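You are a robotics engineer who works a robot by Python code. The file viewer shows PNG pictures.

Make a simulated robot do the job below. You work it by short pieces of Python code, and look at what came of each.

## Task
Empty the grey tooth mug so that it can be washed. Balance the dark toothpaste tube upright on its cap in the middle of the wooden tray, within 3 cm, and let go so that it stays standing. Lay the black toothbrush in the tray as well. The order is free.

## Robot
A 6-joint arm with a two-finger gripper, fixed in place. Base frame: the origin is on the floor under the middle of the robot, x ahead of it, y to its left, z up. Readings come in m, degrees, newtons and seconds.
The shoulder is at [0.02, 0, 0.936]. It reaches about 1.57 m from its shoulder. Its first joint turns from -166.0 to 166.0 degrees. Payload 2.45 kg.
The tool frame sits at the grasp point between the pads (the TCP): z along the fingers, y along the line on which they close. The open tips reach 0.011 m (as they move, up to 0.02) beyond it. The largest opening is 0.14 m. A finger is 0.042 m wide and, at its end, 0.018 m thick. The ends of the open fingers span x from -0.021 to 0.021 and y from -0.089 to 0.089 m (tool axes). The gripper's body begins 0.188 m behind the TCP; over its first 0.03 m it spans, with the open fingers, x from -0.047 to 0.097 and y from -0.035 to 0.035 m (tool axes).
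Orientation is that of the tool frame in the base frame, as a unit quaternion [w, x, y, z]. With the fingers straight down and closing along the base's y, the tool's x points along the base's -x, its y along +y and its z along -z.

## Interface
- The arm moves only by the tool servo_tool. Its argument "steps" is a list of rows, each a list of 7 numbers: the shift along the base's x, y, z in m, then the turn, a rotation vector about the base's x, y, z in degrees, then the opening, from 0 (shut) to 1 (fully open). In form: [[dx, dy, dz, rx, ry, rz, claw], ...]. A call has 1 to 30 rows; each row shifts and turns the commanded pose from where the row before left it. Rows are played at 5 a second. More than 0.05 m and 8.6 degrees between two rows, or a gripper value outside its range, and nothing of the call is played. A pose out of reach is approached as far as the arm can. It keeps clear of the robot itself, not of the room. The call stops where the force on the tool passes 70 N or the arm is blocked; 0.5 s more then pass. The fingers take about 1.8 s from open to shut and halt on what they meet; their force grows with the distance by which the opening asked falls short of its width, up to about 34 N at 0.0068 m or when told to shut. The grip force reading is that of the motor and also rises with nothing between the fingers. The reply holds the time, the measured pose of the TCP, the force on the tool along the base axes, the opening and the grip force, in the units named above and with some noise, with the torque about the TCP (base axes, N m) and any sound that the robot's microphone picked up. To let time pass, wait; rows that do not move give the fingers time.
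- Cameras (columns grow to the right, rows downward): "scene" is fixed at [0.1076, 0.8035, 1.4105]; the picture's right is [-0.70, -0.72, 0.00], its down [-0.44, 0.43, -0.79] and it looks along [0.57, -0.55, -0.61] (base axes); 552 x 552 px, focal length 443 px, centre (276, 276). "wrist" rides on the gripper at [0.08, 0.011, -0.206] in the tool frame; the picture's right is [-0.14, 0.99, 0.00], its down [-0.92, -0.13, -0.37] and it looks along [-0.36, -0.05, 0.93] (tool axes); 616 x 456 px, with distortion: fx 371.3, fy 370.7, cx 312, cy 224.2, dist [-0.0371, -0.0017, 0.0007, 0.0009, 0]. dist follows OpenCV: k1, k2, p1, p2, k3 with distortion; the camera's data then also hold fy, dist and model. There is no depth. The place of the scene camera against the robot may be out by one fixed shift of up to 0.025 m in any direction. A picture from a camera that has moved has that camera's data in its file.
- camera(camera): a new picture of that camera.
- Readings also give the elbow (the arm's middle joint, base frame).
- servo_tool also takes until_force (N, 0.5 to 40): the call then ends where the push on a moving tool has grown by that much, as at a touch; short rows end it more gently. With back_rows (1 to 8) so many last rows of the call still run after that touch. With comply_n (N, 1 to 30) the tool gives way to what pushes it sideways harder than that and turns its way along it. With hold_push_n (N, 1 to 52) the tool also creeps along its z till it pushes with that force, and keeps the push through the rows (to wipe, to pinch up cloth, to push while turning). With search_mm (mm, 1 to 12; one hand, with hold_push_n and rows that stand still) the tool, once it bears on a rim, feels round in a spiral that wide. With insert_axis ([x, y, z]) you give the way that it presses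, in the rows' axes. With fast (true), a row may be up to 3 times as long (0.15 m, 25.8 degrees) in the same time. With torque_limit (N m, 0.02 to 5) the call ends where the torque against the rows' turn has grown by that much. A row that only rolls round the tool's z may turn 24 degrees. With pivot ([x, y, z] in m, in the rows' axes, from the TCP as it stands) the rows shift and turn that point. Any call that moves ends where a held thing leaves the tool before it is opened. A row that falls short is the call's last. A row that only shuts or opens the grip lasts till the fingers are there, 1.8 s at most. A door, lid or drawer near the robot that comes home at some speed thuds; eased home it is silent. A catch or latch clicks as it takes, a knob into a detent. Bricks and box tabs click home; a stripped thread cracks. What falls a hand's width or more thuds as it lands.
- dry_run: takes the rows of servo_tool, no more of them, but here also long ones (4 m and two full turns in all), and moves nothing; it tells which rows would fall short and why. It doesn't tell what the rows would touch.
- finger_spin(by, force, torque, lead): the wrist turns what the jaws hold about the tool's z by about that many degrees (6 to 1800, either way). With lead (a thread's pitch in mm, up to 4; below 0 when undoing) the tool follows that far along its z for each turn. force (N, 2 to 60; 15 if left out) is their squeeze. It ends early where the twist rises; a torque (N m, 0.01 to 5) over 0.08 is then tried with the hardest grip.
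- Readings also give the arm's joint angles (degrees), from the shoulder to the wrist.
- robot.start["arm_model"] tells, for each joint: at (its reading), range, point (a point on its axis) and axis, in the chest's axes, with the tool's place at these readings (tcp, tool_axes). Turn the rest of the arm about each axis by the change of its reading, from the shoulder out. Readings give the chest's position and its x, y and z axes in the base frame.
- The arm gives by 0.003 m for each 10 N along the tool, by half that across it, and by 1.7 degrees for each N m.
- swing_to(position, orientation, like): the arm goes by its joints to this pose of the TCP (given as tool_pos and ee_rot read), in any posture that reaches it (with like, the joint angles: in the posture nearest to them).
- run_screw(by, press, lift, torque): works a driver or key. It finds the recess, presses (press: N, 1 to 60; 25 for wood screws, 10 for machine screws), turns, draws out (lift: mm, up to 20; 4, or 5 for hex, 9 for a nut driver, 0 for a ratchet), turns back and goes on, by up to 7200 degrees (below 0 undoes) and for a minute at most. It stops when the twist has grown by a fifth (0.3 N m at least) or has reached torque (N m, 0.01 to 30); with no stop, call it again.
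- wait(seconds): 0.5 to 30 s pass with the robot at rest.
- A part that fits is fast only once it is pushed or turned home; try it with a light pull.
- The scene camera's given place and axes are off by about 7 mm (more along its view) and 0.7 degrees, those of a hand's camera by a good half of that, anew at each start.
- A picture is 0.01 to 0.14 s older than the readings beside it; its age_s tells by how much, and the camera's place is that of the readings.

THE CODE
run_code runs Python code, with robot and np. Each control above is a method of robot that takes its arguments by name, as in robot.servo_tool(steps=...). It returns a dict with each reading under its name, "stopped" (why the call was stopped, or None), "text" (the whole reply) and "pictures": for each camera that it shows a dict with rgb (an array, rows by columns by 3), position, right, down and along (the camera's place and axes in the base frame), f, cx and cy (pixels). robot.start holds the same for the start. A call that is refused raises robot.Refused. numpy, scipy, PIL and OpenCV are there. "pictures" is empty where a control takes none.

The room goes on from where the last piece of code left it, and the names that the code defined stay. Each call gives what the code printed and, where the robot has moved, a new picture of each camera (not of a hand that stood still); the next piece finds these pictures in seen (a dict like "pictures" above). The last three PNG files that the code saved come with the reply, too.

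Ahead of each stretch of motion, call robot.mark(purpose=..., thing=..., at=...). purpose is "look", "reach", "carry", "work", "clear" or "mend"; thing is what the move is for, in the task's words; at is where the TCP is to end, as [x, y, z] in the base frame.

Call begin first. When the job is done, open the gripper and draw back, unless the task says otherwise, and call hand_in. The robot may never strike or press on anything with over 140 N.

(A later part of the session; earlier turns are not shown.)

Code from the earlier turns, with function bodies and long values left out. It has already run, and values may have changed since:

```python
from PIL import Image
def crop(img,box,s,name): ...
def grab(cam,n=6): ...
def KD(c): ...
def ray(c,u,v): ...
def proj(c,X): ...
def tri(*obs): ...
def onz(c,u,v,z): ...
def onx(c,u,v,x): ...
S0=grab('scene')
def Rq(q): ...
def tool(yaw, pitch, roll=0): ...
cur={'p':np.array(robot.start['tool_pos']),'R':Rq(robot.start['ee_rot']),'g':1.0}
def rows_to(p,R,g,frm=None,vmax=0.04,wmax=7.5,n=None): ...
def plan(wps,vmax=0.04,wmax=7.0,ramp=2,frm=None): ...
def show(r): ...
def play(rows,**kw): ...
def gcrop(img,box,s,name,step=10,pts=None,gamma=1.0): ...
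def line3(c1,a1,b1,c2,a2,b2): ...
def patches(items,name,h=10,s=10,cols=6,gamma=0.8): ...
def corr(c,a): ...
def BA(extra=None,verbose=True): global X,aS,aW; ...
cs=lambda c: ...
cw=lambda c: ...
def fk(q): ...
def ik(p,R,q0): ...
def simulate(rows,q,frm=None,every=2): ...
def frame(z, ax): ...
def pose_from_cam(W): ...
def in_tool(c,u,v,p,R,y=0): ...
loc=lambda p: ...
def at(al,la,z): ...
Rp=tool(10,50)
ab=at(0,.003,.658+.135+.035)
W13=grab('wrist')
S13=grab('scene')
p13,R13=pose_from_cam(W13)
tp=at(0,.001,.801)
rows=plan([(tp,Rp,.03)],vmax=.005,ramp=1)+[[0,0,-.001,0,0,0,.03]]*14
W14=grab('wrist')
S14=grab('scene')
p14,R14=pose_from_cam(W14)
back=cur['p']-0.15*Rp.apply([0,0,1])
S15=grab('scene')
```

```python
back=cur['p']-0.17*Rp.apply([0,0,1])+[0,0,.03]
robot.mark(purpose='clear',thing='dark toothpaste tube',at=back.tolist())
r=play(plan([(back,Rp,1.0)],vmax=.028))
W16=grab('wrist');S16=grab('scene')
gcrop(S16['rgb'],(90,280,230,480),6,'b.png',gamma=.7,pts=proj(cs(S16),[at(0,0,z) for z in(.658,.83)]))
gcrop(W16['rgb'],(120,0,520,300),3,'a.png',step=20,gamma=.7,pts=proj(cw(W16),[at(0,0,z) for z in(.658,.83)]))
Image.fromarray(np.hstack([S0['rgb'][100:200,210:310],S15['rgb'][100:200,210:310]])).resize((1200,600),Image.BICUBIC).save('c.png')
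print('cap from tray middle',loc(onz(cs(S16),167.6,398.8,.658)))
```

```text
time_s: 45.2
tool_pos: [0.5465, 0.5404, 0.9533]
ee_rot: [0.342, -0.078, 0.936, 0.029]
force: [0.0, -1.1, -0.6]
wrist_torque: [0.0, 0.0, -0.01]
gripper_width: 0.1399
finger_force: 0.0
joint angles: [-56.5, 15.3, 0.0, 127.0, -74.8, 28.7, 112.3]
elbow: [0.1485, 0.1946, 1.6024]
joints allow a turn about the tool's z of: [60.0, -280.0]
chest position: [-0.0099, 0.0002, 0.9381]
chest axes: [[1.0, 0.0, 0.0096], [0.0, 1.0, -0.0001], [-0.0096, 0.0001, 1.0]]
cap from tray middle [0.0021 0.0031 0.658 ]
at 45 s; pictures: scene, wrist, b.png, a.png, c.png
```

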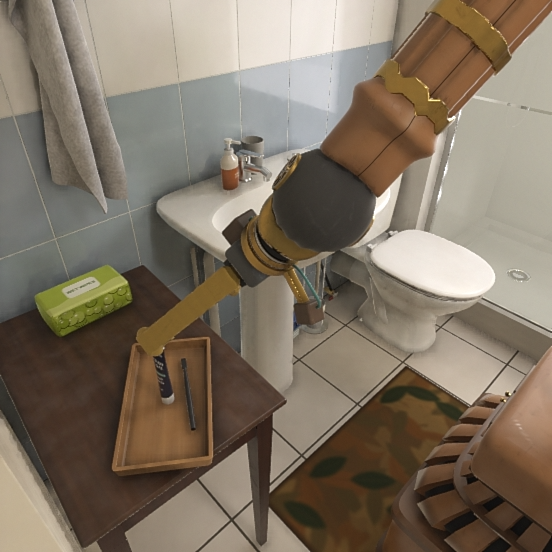

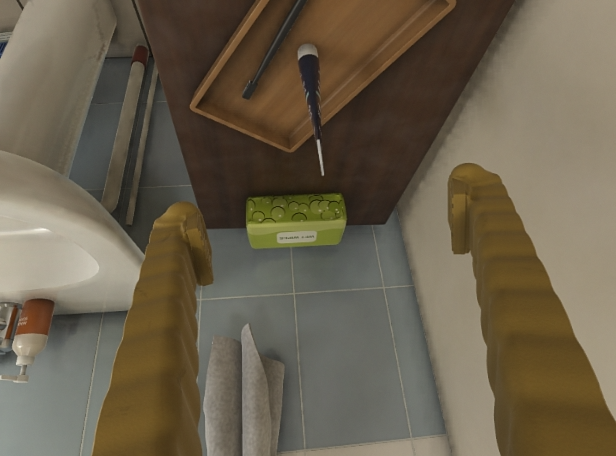

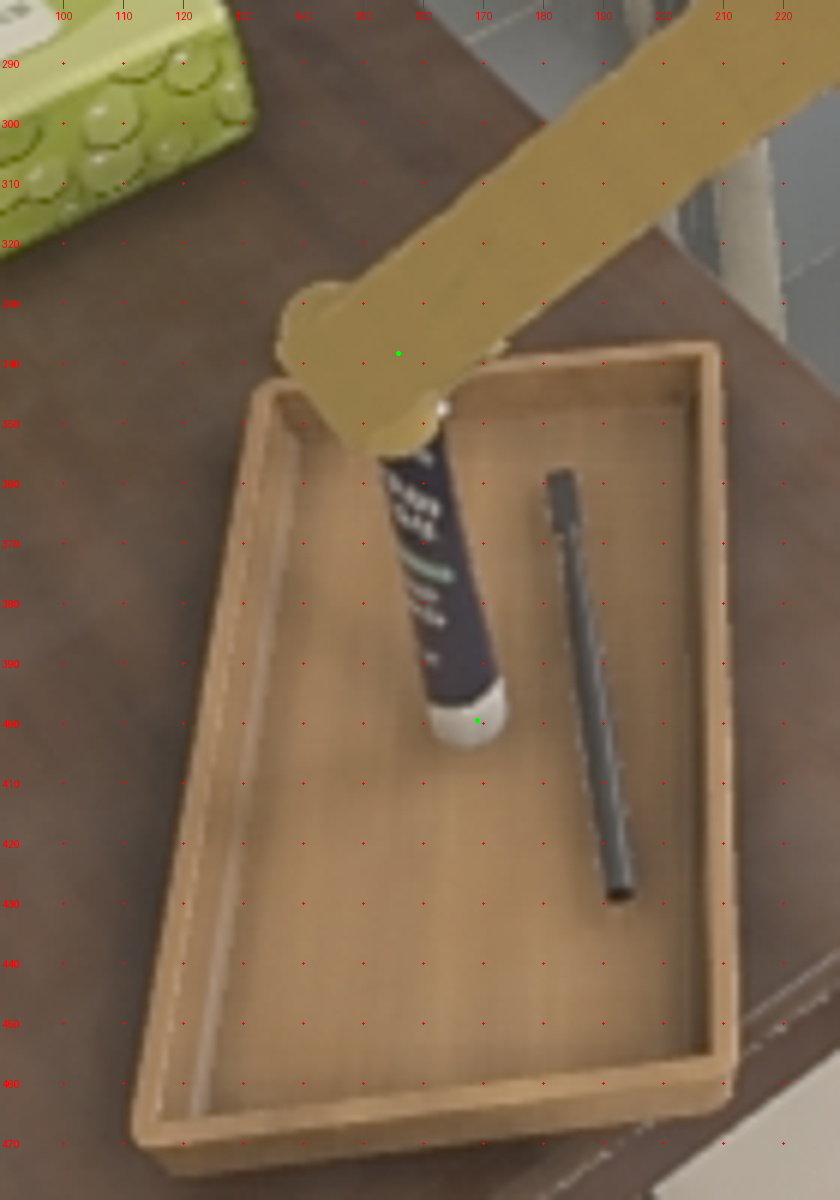

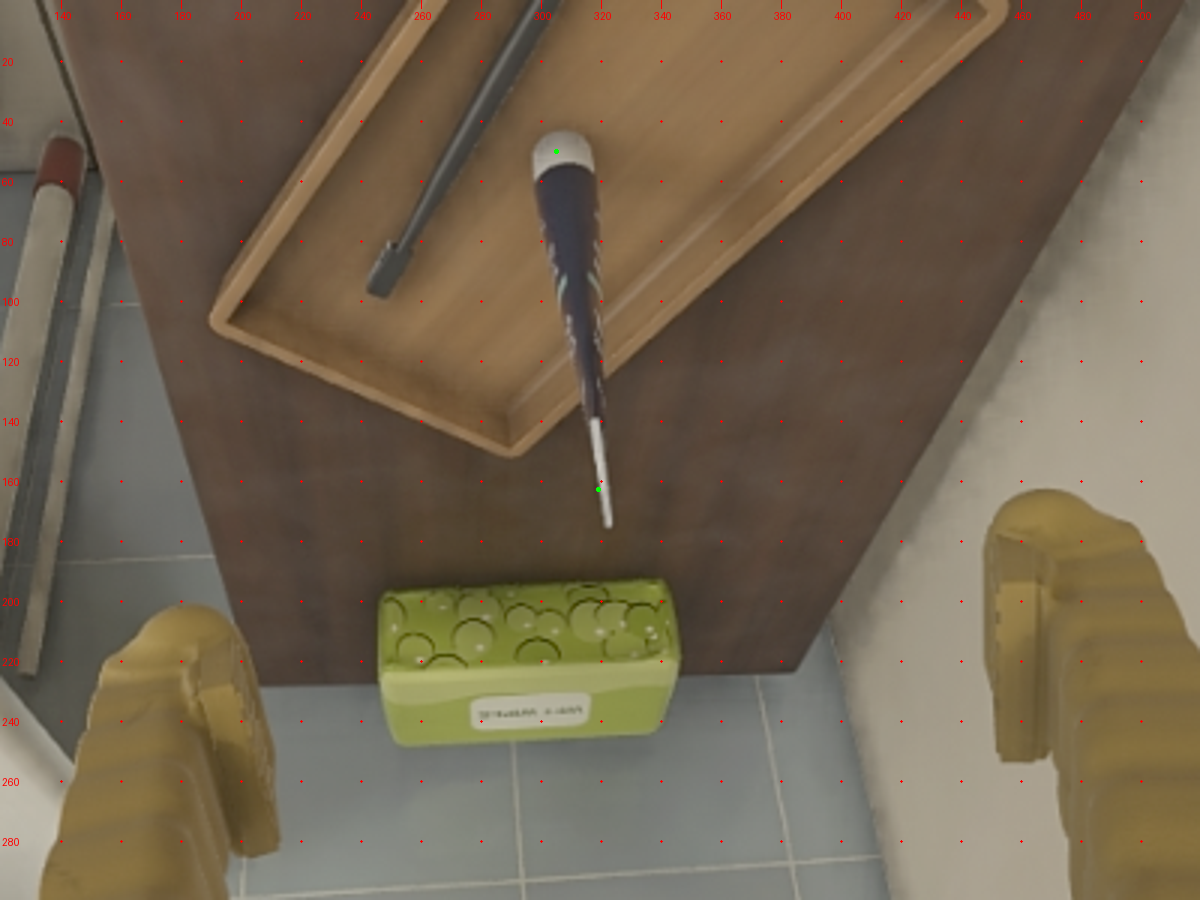

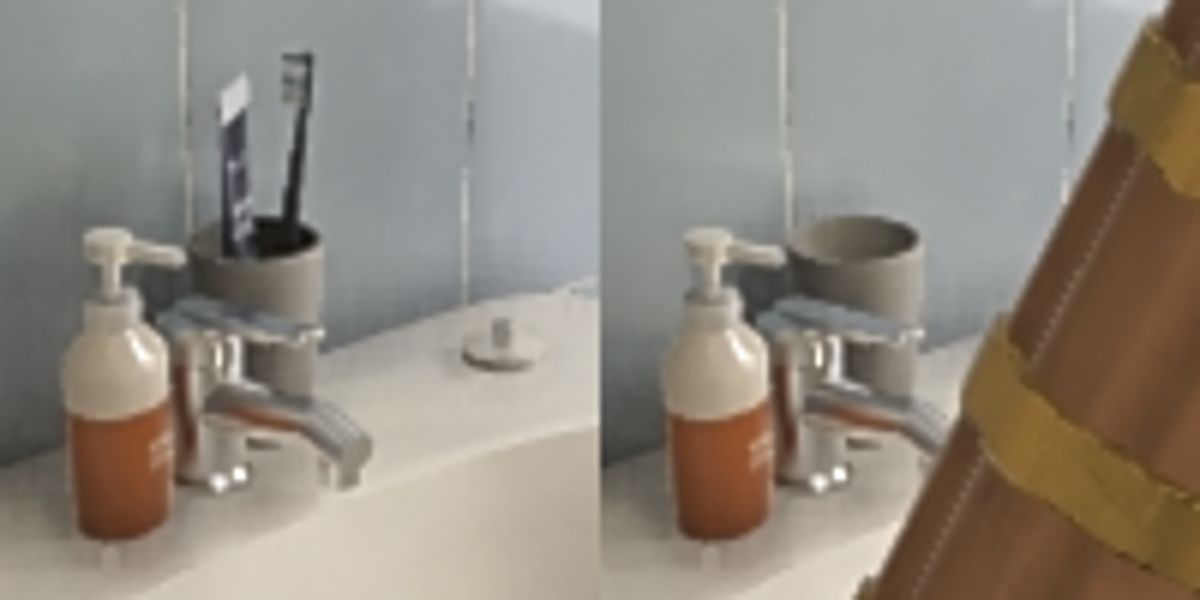

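Request:
hand_in()

```text
Handed in.
```

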